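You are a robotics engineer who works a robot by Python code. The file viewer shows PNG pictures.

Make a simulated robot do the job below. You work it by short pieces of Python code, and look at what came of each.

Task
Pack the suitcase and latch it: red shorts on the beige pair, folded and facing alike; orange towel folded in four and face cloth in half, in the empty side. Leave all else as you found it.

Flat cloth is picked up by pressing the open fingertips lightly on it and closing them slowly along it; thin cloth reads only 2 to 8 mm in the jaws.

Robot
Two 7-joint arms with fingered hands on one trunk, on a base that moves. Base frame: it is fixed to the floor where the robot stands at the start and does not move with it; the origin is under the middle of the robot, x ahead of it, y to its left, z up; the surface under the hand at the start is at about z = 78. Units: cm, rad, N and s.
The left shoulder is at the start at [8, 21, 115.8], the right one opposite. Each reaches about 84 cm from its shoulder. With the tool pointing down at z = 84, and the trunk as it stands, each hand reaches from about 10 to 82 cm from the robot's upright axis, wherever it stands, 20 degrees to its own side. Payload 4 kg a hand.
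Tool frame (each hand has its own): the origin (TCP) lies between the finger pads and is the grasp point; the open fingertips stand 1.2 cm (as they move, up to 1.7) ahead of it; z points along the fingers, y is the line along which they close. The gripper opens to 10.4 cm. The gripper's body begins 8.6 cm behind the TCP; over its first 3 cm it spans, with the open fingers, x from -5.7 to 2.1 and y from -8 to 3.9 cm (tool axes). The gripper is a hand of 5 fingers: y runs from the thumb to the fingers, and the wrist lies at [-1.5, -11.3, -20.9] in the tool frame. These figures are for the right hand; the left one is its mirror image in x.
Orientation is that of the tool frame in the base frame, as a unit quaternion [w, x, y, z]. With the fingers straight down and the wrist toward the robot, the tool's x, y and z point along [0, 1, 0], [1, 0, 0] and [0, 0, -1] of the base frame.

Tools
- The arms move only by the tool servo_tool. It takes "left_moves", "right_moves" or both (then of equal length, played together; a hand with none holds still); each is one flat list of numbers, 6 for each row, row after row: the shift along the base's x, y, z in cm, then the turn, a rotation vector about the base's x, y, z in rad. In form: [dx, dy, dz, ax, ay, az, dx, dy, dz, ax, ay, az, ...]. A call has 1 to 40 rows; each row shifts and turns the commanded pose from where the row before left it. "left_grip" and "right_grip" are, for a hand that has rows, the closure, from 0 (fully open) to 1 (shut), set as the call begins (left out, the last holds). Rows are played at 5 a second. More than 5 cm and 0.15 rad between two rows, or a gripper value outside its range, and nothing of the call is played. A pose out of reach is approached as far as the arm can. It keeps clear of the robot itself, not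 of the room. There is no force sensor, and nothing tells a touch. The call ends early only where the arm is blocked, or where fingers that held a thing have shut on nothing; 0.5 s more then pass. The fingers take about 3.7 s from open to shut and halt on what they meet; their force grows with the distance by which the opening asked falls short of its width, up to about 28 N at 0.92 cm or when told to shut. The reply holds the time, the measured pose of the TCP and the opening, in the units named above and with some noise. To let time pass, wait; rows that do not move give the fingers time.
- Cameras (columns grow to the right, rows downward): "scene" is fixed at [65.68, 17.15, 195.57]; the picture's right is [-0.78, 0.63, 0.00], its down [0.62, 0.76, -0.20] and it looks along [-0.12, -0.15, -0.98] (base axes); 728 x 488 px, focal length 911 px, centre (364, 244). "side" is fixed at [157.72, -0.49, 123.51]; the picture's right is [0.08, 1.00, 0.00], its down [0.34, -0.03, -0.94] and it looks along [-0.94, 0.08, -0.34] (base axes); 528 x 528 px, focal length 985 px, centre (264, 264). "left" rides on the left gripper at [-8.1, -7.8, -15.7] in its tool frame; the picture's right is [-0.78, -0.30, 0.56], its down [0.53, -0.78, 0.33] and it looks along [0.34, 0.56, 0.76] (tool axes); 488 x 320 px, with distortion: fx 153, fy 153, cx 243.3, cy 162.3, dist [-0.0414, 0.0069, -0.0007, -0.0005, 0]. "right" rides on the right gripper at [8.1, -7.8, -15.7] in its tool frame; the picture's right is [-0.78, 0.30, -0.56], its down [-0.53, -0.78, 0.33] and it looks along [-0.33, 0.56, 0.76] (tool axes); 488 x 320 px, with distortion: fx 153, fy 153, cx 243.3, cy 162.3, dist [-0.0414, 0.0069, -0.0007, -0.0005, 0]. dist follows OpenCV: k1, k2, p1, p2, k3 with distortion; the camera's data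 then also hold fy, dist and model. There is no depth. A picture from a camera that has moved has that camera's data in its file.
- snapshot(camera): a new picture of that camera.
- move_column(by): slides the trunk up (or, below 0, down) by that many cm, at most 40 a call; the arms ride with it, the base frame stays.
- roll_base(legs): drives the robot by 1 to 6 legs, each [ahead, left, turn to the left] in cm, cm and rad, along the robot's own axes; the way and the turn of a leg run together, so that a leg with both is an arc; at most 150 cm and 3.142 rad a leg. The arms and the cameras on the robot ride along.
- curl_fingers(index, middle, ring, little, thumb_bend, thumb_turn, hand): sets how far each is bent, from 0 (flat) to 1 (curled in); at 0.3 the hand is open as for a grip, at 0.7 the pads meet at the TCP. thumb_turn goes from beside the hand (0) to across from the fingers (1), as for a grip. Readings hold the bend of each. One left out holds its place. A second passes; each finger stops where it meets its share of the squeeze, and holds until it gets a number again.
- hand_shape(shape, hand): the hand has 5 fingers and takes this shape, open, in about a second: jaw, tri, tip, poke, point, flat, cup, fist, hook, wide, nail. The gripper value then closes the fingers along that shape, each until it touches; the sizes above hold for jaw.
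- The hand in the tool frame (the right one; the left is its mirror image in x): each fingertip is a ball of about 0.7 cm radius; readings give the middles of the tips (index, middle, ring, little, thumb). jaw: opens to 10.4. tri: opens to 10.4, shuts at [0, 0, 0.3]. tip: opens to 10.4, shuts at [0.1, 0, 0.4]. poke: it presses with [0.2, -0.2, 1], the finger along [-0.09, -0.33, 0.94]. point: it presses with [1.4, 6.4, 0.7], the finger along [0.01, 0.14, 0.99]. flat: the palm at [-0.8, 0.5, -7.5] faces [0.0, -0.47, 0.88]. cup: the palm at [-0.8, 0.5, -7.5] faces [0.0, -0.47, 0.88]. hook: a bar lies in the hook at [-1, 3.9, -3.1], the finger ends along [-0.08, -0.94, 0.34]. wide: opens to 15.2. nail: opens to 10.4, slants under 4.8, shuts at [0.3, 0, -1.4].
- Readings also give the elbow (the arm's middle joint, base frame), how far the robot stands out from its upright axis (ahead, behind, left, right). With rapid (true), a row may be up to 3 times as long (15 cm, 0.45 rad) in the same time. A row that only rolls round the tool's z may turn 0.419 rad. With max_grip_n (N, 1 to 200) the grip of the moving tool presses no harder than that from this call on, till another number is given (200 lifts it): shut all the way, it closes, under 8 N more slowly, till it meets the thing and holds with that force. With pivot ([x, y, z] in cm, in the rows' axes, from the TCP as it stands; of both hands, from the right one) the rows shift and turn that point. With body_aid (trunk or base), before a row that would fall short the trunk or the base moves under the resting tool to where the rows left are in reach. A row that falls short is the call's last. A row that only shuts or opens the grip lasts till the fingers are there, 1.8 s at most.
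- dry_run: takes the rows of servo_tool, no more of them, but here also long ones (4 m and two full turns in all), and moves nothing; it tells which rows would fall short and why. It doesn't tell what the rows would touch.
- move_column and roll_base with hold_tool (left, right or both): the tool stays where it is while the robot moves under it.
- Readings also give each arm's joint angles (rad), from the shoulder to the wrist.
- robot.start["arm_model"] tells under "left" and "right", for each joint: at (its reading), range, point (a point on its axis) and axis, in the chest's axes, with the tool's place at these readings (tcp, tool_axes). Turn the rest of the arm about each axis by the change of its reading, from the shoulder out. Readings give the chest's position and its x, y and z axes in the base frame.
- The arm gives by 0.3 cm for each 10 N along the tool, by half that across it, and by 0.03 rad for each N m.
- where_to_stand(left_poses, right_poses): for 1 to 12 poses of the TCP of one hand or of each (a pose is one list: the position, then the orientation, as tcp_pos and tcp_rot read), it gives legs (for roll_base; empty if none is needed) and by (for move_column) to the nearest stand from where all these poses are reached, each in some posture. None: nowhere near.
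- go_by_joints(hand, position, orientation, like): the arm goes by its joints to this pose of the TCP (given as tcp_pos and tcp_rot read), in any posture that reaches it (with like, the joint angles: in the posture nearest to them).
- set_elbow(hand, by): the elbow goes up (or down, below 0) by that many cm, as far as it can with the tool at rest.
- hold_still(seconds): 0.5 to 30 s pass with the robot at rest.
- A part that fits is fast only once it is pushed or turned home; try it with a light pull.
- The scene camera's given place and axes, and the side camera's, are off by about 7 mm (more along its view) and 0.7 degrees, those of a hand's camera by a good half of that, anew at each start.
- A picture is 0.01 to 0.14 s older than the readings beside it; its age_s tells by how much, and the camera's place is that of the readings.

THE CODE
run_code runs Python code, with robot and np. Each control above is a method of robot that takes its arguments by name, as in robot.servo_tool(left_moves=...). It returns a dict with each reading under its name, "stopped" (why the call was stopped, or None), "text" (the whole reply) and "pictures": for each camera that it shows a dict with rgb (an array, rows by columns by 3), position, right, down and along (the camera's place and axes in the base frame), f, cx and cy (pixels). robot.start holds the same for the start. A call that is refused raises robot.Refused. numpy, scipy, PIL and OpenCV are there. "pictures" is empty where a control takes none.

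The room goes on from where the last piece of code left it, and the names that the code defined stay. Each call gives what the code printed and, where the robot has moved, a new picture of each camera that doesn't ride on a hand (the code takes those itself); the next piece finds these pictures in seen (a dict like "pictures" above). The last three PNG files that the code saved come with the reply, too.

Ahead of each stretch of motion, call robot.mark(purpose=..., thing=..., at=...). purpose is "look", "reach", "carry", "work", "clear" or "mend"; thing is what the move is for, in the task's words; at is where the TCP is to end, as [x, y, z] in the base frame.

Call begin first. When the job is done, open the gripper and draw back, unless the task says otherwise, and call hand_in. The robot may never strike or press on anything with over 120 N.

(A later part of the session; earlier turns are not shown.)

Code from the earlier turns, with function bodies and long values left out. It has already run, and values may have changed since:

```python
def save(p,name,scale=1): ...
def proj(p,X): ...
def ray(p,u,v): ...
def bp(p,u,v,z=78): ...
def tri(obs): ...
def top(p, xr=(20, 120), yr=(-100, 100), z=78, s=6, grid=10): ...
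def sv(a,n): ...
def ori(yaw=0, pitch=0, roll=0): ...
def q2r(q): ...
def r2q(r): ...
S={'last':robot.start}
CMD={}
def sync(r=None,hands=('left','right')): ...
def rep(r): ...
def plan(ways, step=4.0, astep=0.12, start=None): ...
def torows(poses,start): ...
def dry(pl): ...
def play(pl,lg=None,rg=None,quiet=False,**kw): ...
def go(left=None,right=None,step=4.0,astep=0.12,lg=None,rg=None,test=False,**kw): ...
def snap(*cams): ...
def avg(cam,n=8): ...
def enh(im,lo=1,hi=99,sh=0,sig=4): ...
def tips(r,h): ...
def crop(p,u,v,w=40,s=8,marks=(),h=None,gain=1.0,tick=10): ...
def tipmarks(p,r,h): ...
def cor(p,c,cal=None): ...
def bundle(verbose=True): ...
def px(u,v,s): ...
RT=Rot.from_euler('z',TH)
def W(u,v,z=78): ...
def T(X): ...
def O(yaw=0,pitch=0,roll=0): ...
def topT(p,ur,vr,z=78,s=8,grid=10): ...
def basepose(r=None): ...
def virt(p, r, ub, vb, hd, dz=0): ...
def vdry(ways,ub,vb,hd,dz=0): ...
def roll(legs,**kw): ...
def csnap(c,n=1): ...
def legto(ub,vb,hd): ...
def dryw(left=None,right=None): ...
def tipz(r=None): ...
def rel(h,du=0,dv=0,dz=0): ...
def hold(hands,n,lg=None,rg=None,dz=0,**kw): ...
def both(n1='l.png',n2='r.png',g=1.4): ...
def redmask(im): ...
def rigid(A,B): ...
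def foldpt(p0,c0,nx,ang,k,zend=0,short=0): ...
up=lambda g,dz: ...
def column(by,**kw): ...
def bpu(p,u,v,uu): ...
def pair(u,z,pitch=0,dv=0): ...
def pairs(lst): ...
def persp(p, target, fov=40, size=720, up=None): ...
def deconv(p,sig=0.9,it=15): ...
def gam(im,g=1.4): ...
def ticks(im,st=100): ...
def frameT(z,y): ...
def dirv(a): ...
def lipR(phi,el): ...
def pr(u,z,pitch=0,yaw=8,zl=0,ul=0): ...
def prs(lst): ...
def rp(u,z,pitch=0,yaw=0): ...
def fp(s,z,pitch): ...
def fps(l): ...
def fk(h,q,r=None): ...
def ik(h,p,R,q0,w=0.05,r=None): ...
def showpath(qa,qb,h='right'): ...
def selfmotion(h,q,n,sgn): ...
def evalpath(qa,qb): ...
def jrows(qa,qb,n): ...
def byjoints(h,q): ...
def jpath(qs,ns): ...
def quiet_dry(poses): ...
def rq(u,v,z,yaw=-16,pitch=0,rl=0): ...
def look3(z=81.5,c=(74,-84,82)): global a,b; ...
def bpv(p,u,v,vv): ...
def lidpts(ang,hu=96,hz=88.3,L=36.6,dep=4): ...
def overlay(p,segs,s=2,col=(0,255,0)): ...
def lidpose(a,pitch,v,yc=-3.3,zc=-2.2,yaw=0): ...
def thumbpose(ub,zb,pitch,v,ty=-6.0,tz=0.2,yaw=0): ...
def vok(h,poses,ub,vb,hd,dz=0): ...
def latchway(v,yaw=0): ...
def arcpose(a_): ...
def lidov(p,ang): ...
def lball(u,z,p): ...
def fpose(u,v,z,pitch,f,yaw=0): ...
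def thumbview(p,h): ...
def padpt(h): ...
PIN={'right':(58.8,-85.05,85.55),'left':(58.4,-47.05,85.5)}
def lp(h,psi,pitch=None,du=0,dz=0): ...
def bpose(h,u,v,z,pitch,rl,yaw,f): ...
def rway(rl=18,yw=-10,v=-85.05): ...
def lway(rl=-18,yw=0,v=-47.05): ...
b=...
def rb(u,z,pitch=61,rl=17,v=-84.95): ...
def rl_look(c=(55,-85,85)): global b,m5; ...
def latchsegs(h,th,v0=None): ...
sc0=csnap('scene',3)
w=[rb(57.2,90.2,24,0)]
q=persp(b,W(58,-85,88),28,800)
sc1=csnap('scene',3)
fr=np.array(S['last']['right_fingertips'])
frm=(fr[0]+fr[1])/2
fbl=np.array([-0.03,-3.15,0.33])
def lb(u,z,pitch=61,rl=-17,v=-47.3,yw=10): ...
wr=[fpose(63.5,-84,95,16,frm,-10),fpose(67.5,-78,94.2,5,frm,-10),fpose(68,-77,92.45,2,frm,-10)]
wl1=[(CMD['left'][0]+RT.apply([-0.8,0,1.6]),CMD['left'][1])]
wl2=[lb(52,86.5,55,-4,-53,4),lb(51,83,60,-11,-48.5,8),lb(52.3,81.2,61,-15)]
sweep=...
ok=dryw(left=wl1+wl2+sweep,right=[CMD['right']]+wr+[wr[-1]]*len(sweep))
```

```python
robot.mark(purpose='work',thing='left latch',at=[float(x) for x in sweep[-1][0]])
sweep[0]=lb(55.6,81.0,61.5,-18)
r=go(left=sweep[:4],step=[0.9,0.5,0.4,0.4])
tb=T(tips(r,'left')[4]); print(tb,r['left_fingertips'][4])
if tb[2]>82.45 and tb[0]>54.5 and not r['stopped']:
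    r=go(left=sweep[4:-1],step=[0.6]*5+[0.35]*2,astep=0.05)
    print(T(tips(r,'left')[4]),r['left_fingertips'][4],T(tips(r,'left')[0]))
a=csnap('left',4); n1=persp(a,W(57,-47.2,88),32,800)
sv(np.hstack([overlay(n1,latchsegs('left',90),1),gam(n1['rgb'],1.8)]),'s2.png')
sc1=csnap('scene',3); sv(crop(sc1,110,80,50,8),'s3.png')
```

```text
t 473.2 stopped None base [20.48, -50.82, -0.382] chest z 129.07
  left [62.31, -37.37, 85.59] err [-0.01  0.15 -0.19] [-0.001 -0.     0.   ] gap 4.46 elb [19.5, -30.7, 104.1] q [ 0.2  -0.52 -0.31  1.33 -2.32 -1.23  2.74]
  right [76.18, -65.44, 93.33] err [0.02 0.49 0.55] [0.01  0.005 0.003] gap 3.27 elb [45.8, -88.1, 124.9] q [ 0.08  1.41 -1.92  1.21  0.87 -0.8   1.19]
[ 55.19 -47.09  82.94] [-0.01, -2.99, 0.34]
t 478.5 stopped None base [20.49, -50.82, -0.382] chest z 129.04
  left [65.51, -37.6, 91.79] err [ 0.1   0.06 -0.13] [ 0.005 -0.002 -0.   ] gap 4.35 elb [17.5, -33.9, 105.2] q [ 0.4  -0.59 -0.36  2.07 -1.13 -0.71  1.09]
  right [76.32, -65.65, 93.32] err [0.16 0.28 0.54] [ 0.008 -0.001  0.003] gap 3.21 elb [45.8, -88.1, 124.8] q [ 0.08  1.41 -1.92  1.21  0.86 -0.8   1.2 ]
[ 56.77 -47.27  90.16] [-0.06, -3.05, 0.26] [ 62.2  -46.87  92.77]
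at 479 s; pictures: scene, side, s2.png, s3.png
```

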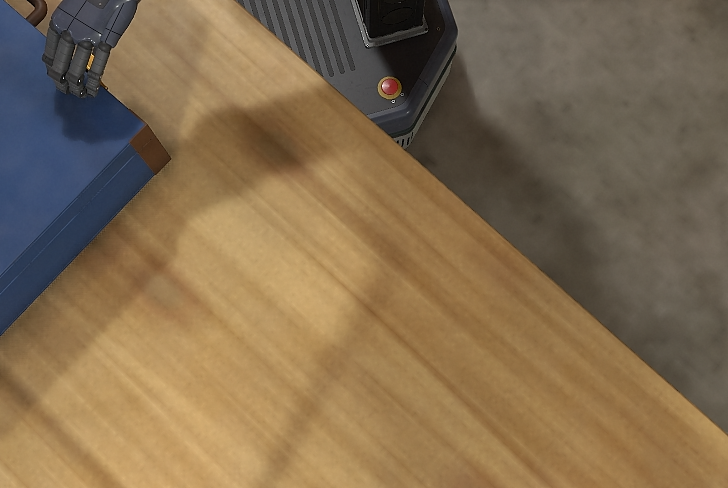

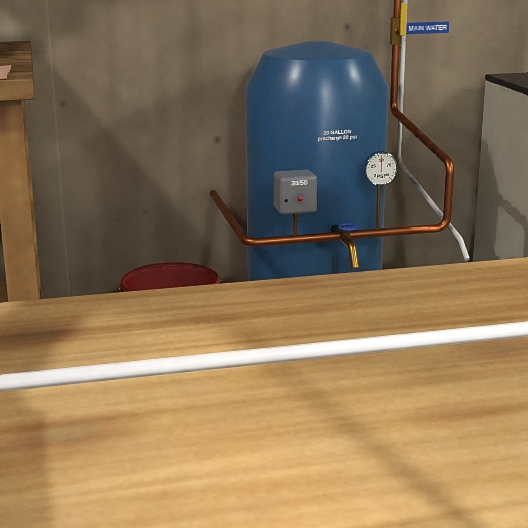

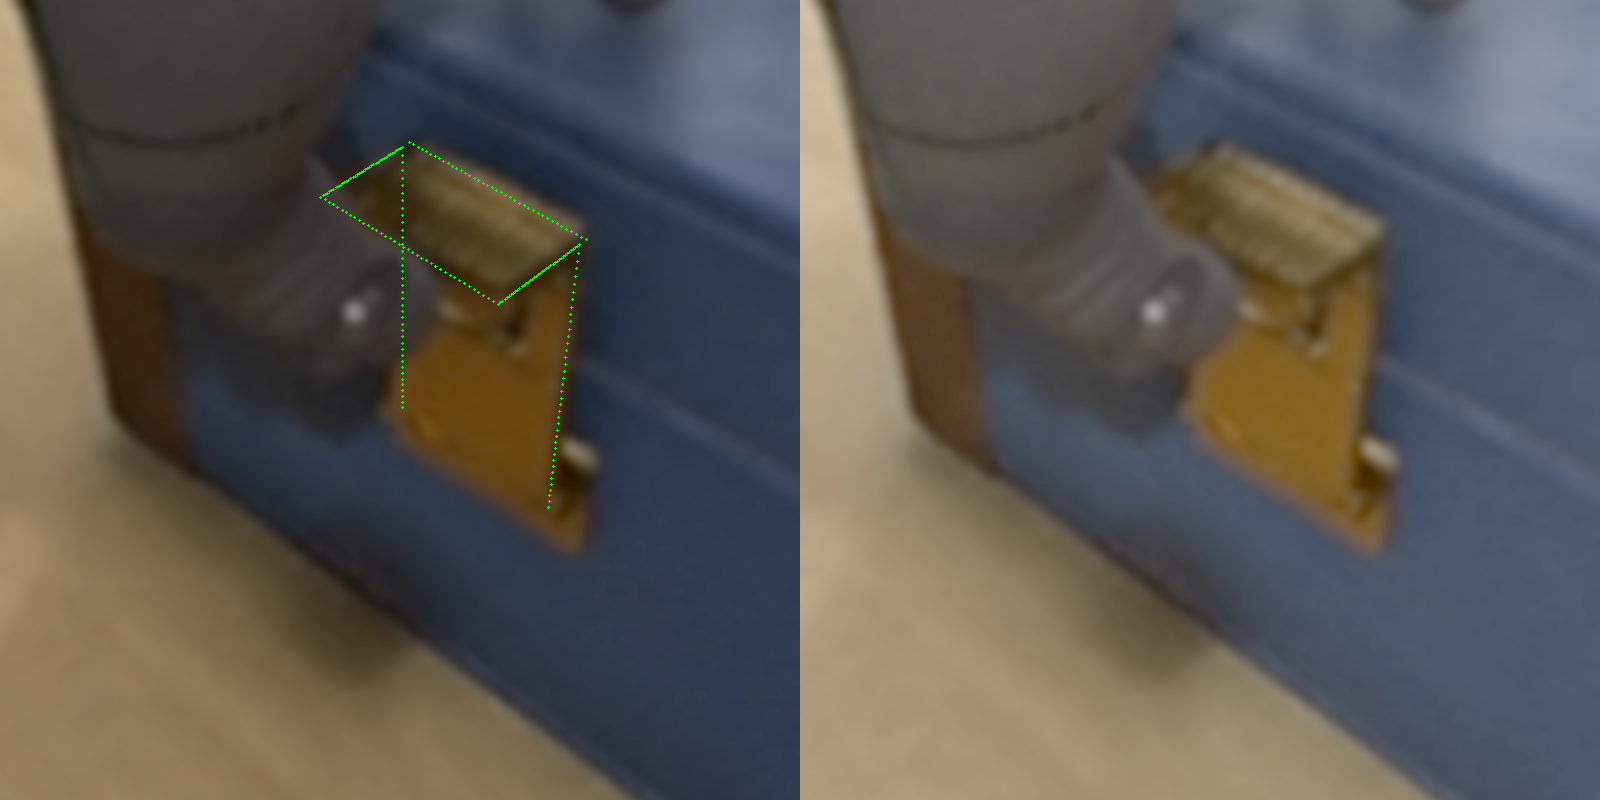

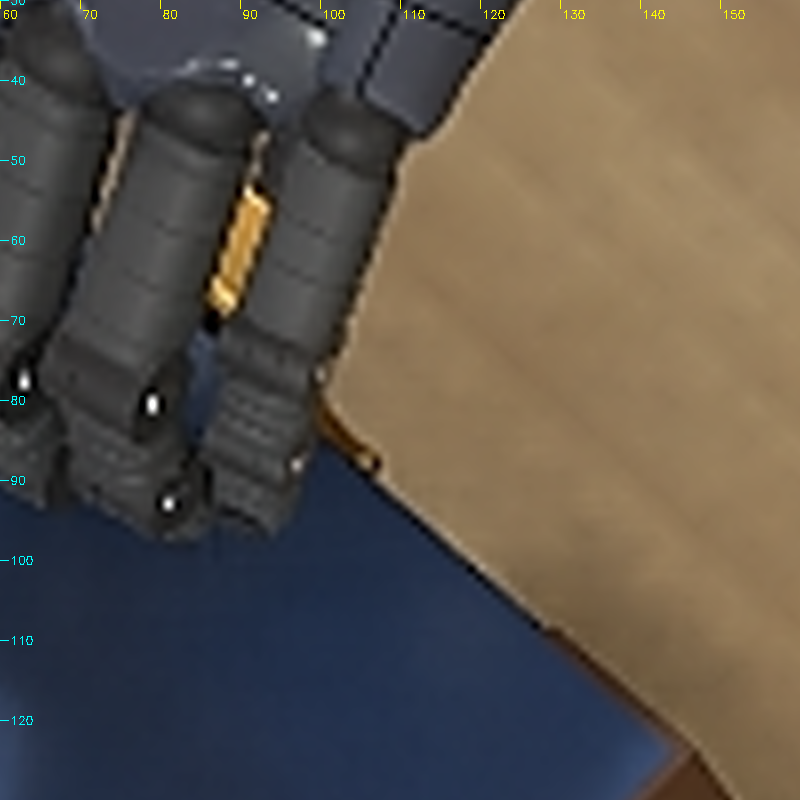

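```python
w=[lb(57.4,90.5,26,0)]
robot.mark(purpose='work',thing='left latch',at=[float(x) for x in w[-1][0]])
r=go(left=w,step=0.2)
print(T(tips(r,'left')[4]),r['left_fingertips'][4],T(tips(r,'left')[0]))
a=csnap('left',4); n2=persp(a,W(57,-47.2,88),32,800)
sv(np.hstack([overlay(n2,latchsegs('left',90),1),gam(n2['rgb'],1.8)]),'s2.png')
sc2=csnap('scene',3); sv(np.hstack([crop(sc1,140,120,45,6),crop(sc2,140,120,45,6)]),'s3.png')
```

```text
t 479.8 stopped None base [20.47, -50.82, -0.382] chest z 129.03
  left [65.92, -37.5, 91.89] err [-0.17  0.05 -0.19] [ 0.005 -0.002 -0.002] gap 4.64 elb [18.2, -33.9, 104.6] q [ 0.4  -0.56 -0.36  2.07 -1.06 -0.73  1.03]
  right [76.1, -65.72, 93.37] err [-0.06  0.21  0.59] [0.003 0.009 0.003] gap 3.83 elb [45.8, -88.1, 124.9] q [ 0.07  1.41 -1.92  1.21  0.87 -0.81  1.18]
[ 56.88 -47.06  90.14] [0.15, -3.35, 0.3] [ 62.64 -46.84  92.82]
at 480 s; pictures: scene, side, s2.png, s3.png
```

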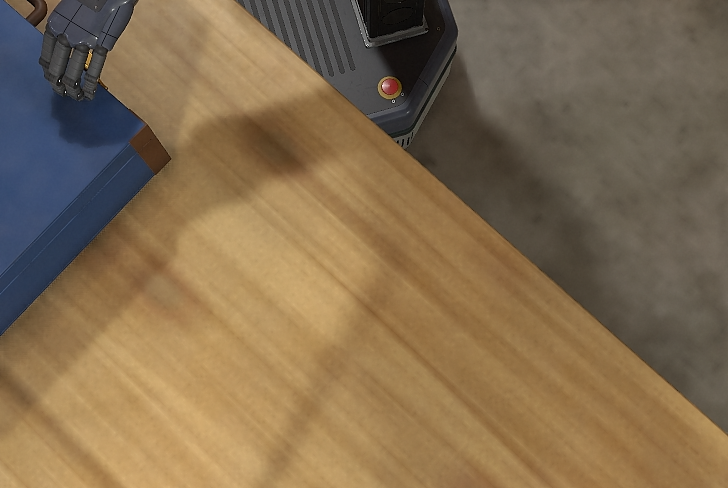

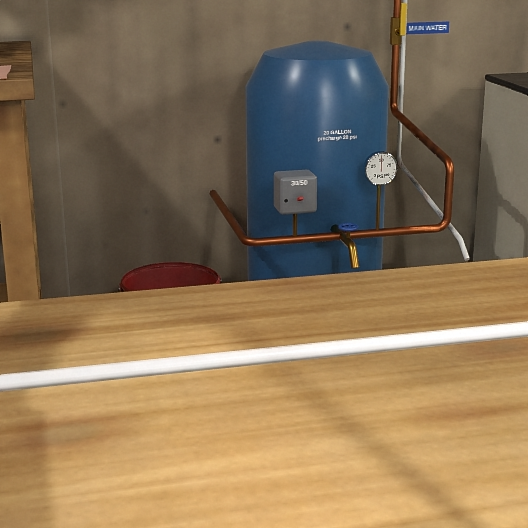

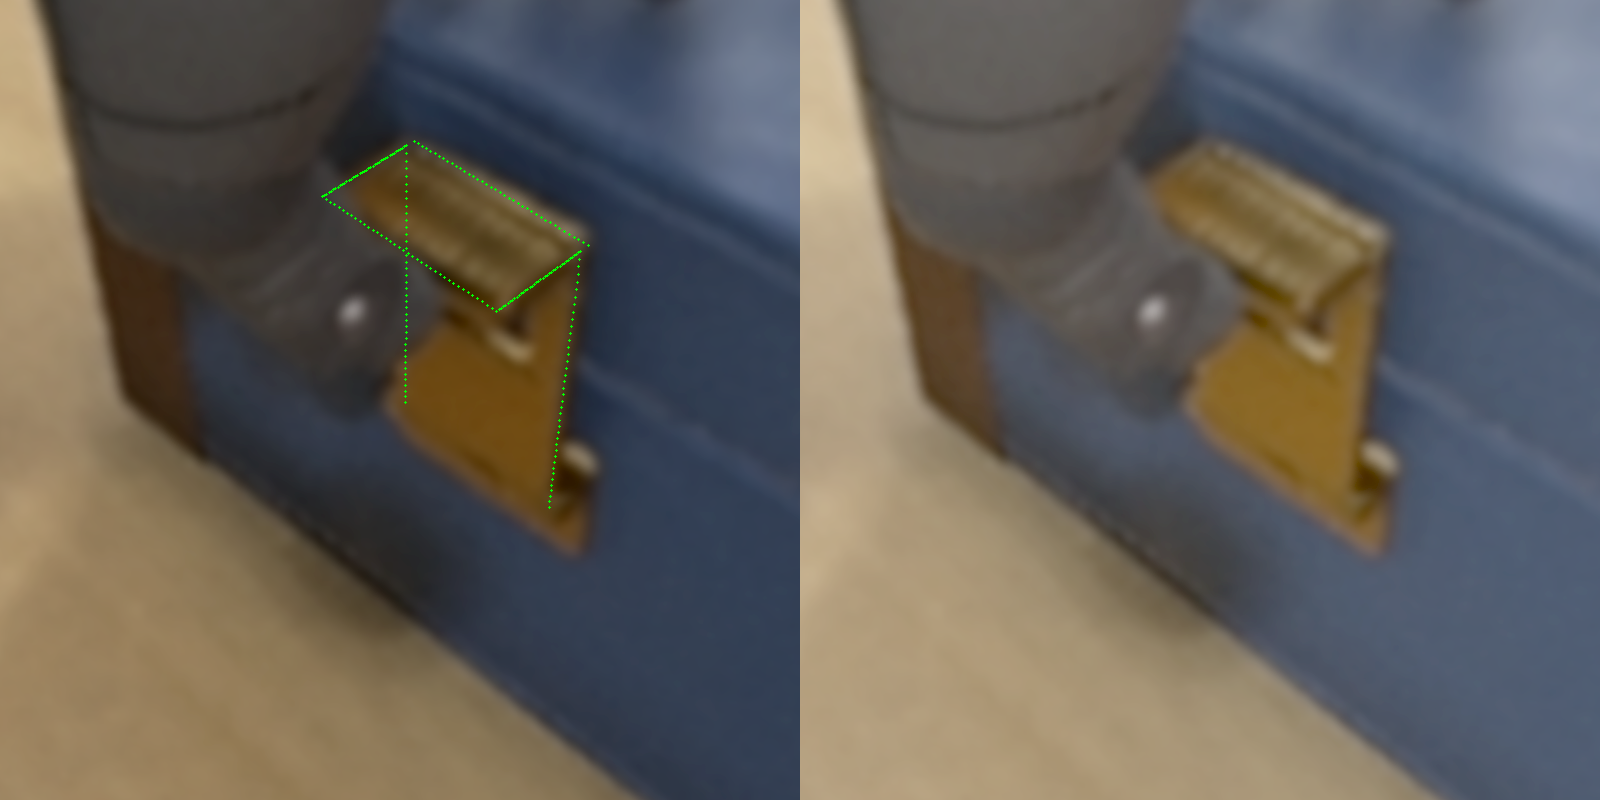

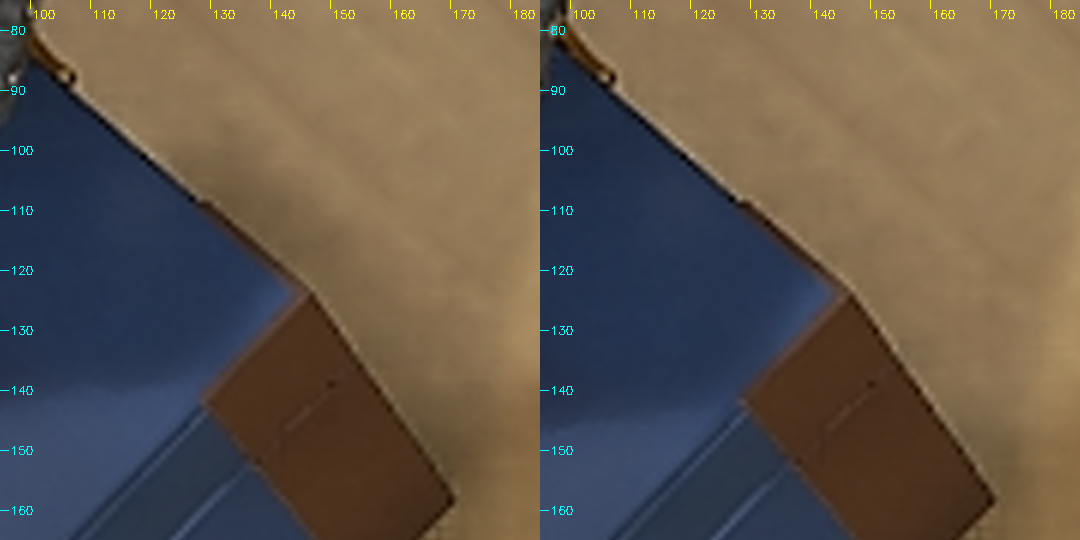

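```python
wl1=[lb(55.2,90.6,27,0)]; wr1=[(CMD['right'][0]+[0,0,2.6],CMD['right'][1])]
wl2=[(W(52,-45,95),O(8,32)),(W(46,-43,98),O(5,36))]; wr2=[(W(58,-82,100),O(-14,18)),(W(47,-88,99),O(-16,36))]
if dryw(left=wl1+wl2,right=wr1+wr2):
    robot.mark(purpose='clear',thing='suitcase latches',at=[float(x) for x in wl2[-1][0]])
    r=go(left=wl1,right=wr1,step=1.3,quiet=True)
    r=go(left=wl2,right=wr2,step=2.2,astep=0.07,lg=0,rg=0)
    a=csnap('left',6);b=csnap('right',6)
    n3=persp(a,W(58.5,-47.2,88),18,700); m6=persp(b,W(59.3,-85,88),18,700)
    sv(np.hstack([gam(n3['rgb'],1.4),gam(m6['rgb'],1.4)]),'s1.png')
    save(a,'s2.png',2); save(b,'s3.png',2)
```

```text
every row is in reach
t 484.6 stopped None base [20.48, -50.82, -0.382] chest z 129.11
  left [51.77, -35.85, 97.89] err [-0.02 -0.03 -0.11] [-0.002 -0.003  0.002] gap 9.56 elb [13.7, -16.8, 118.7] q [-0.26 -1.16 -0.37  2.25 -1.81 -1.11  1.91]
  right [59.1, -80.24, 98.44] err [-0.25 -0.05 -0.56] [-0.001  0.001  0.004] gap 9.83 elb [22.7, -102.0, 120.9] q [ 1.04  1.25 -2.36  2.06 -0.66 -1.    1.93]
at 486 s; pictures: scene, side, s1.png, s2.png, s3.png
```

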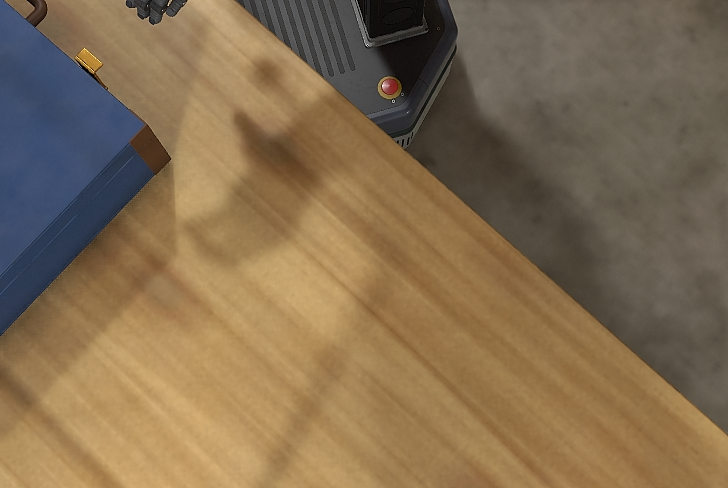

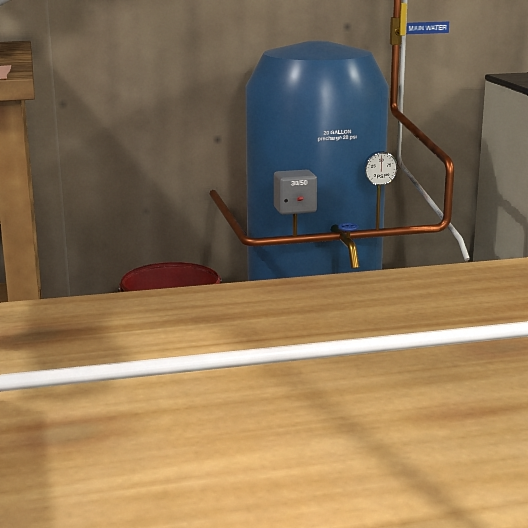

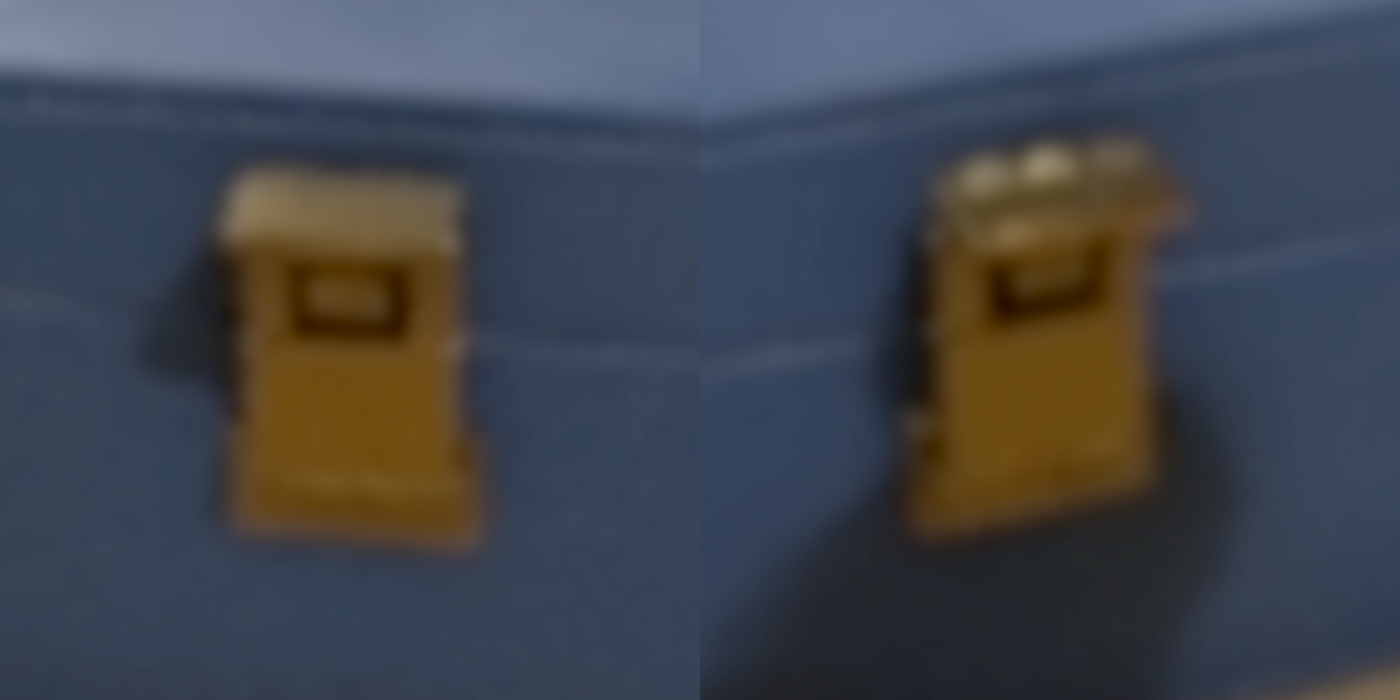

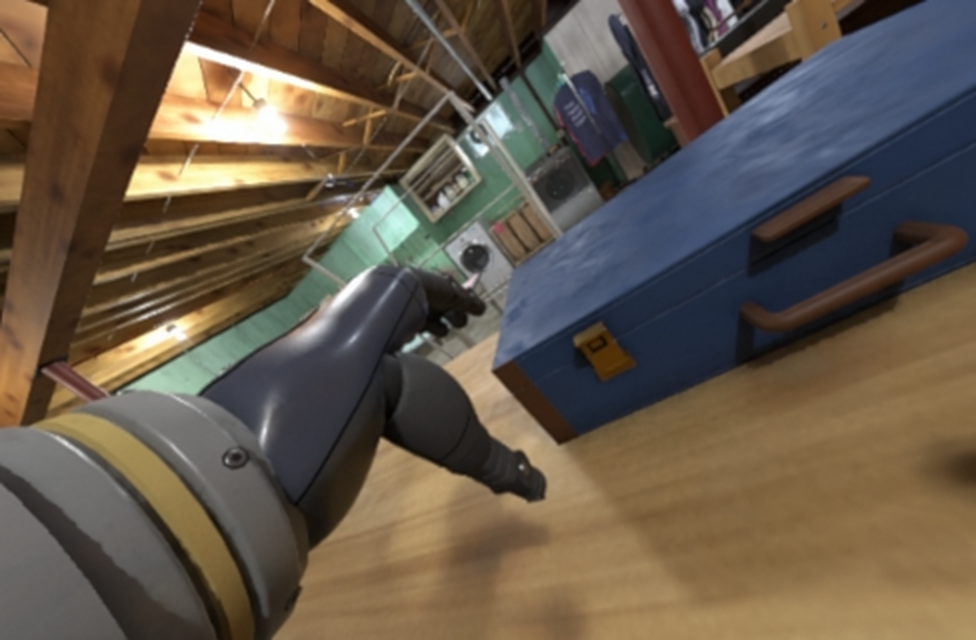

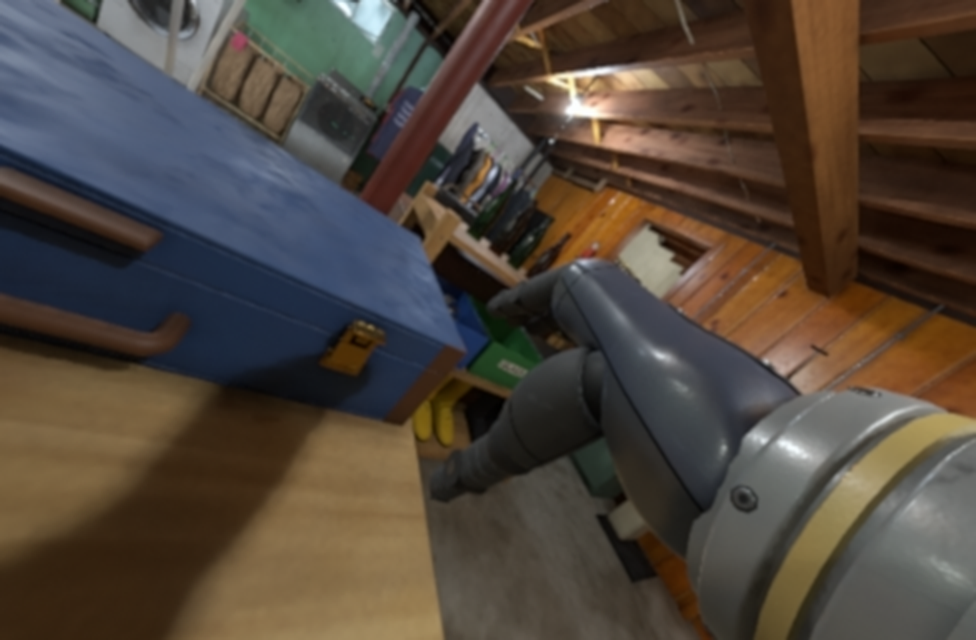

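```python
print('L tip',bpv(n3,462,178,-48.83),'pin',bpv(n3,455,490,-48.83))
print('R tip',bpv(m6,238,178,-83.47),'pin',bpv(m6,246,478,-83.47))
PIN['right']=(59.45,-85.05,85.6)
sv(np.hstack([overlay(n3,latchsegs('left',90),1),overlay(m6,latchsegs('right',90),1)]),'s1.png')
for h in ('left','right'): print(h,np.round([T(x) for x in tips(S['last'],h)],1).tolist())
sc=csnap('scene',4); sv(crop(sc,100,80,40,9),'s2.png')
```

```text
L tip [ 58.32 -48.83  91.19] pin [ 58.68 -48.83  85.47]
R tip [ 59.53 -83.47  91.04] pin [ 59.65 -83.47  85.77]
left [[50.9, -43.2, 101.1], [50.8, -41.5, 101.1], [50.6, -39.9, 101.4], [49.1, -38.4, 102.7], [41.3, -43.4, 94.2]]
right [[51.5, -88.8, 101.4], [51.2, -90.5, 101.6], [50.7, -92.0, 101.9], [49.0, -93.2, 103.4], [42.3, -86.7, 94.8]]
at 489 s; pictures: s1.png, s2.png
```

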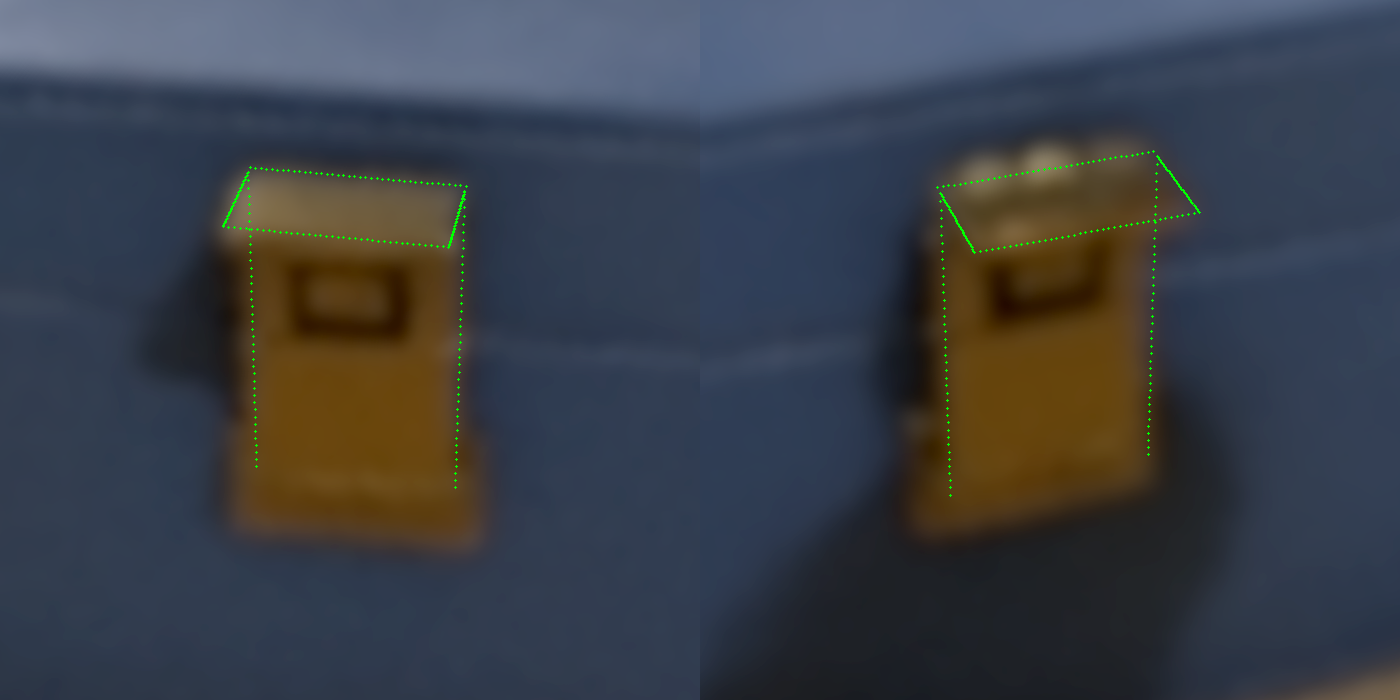

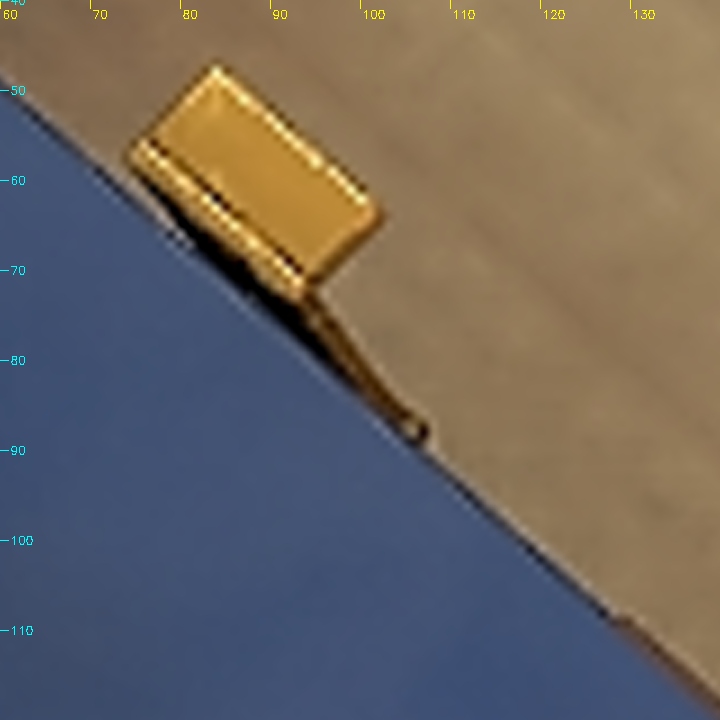

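Request:
hand_in()

```text
Handed in.
```

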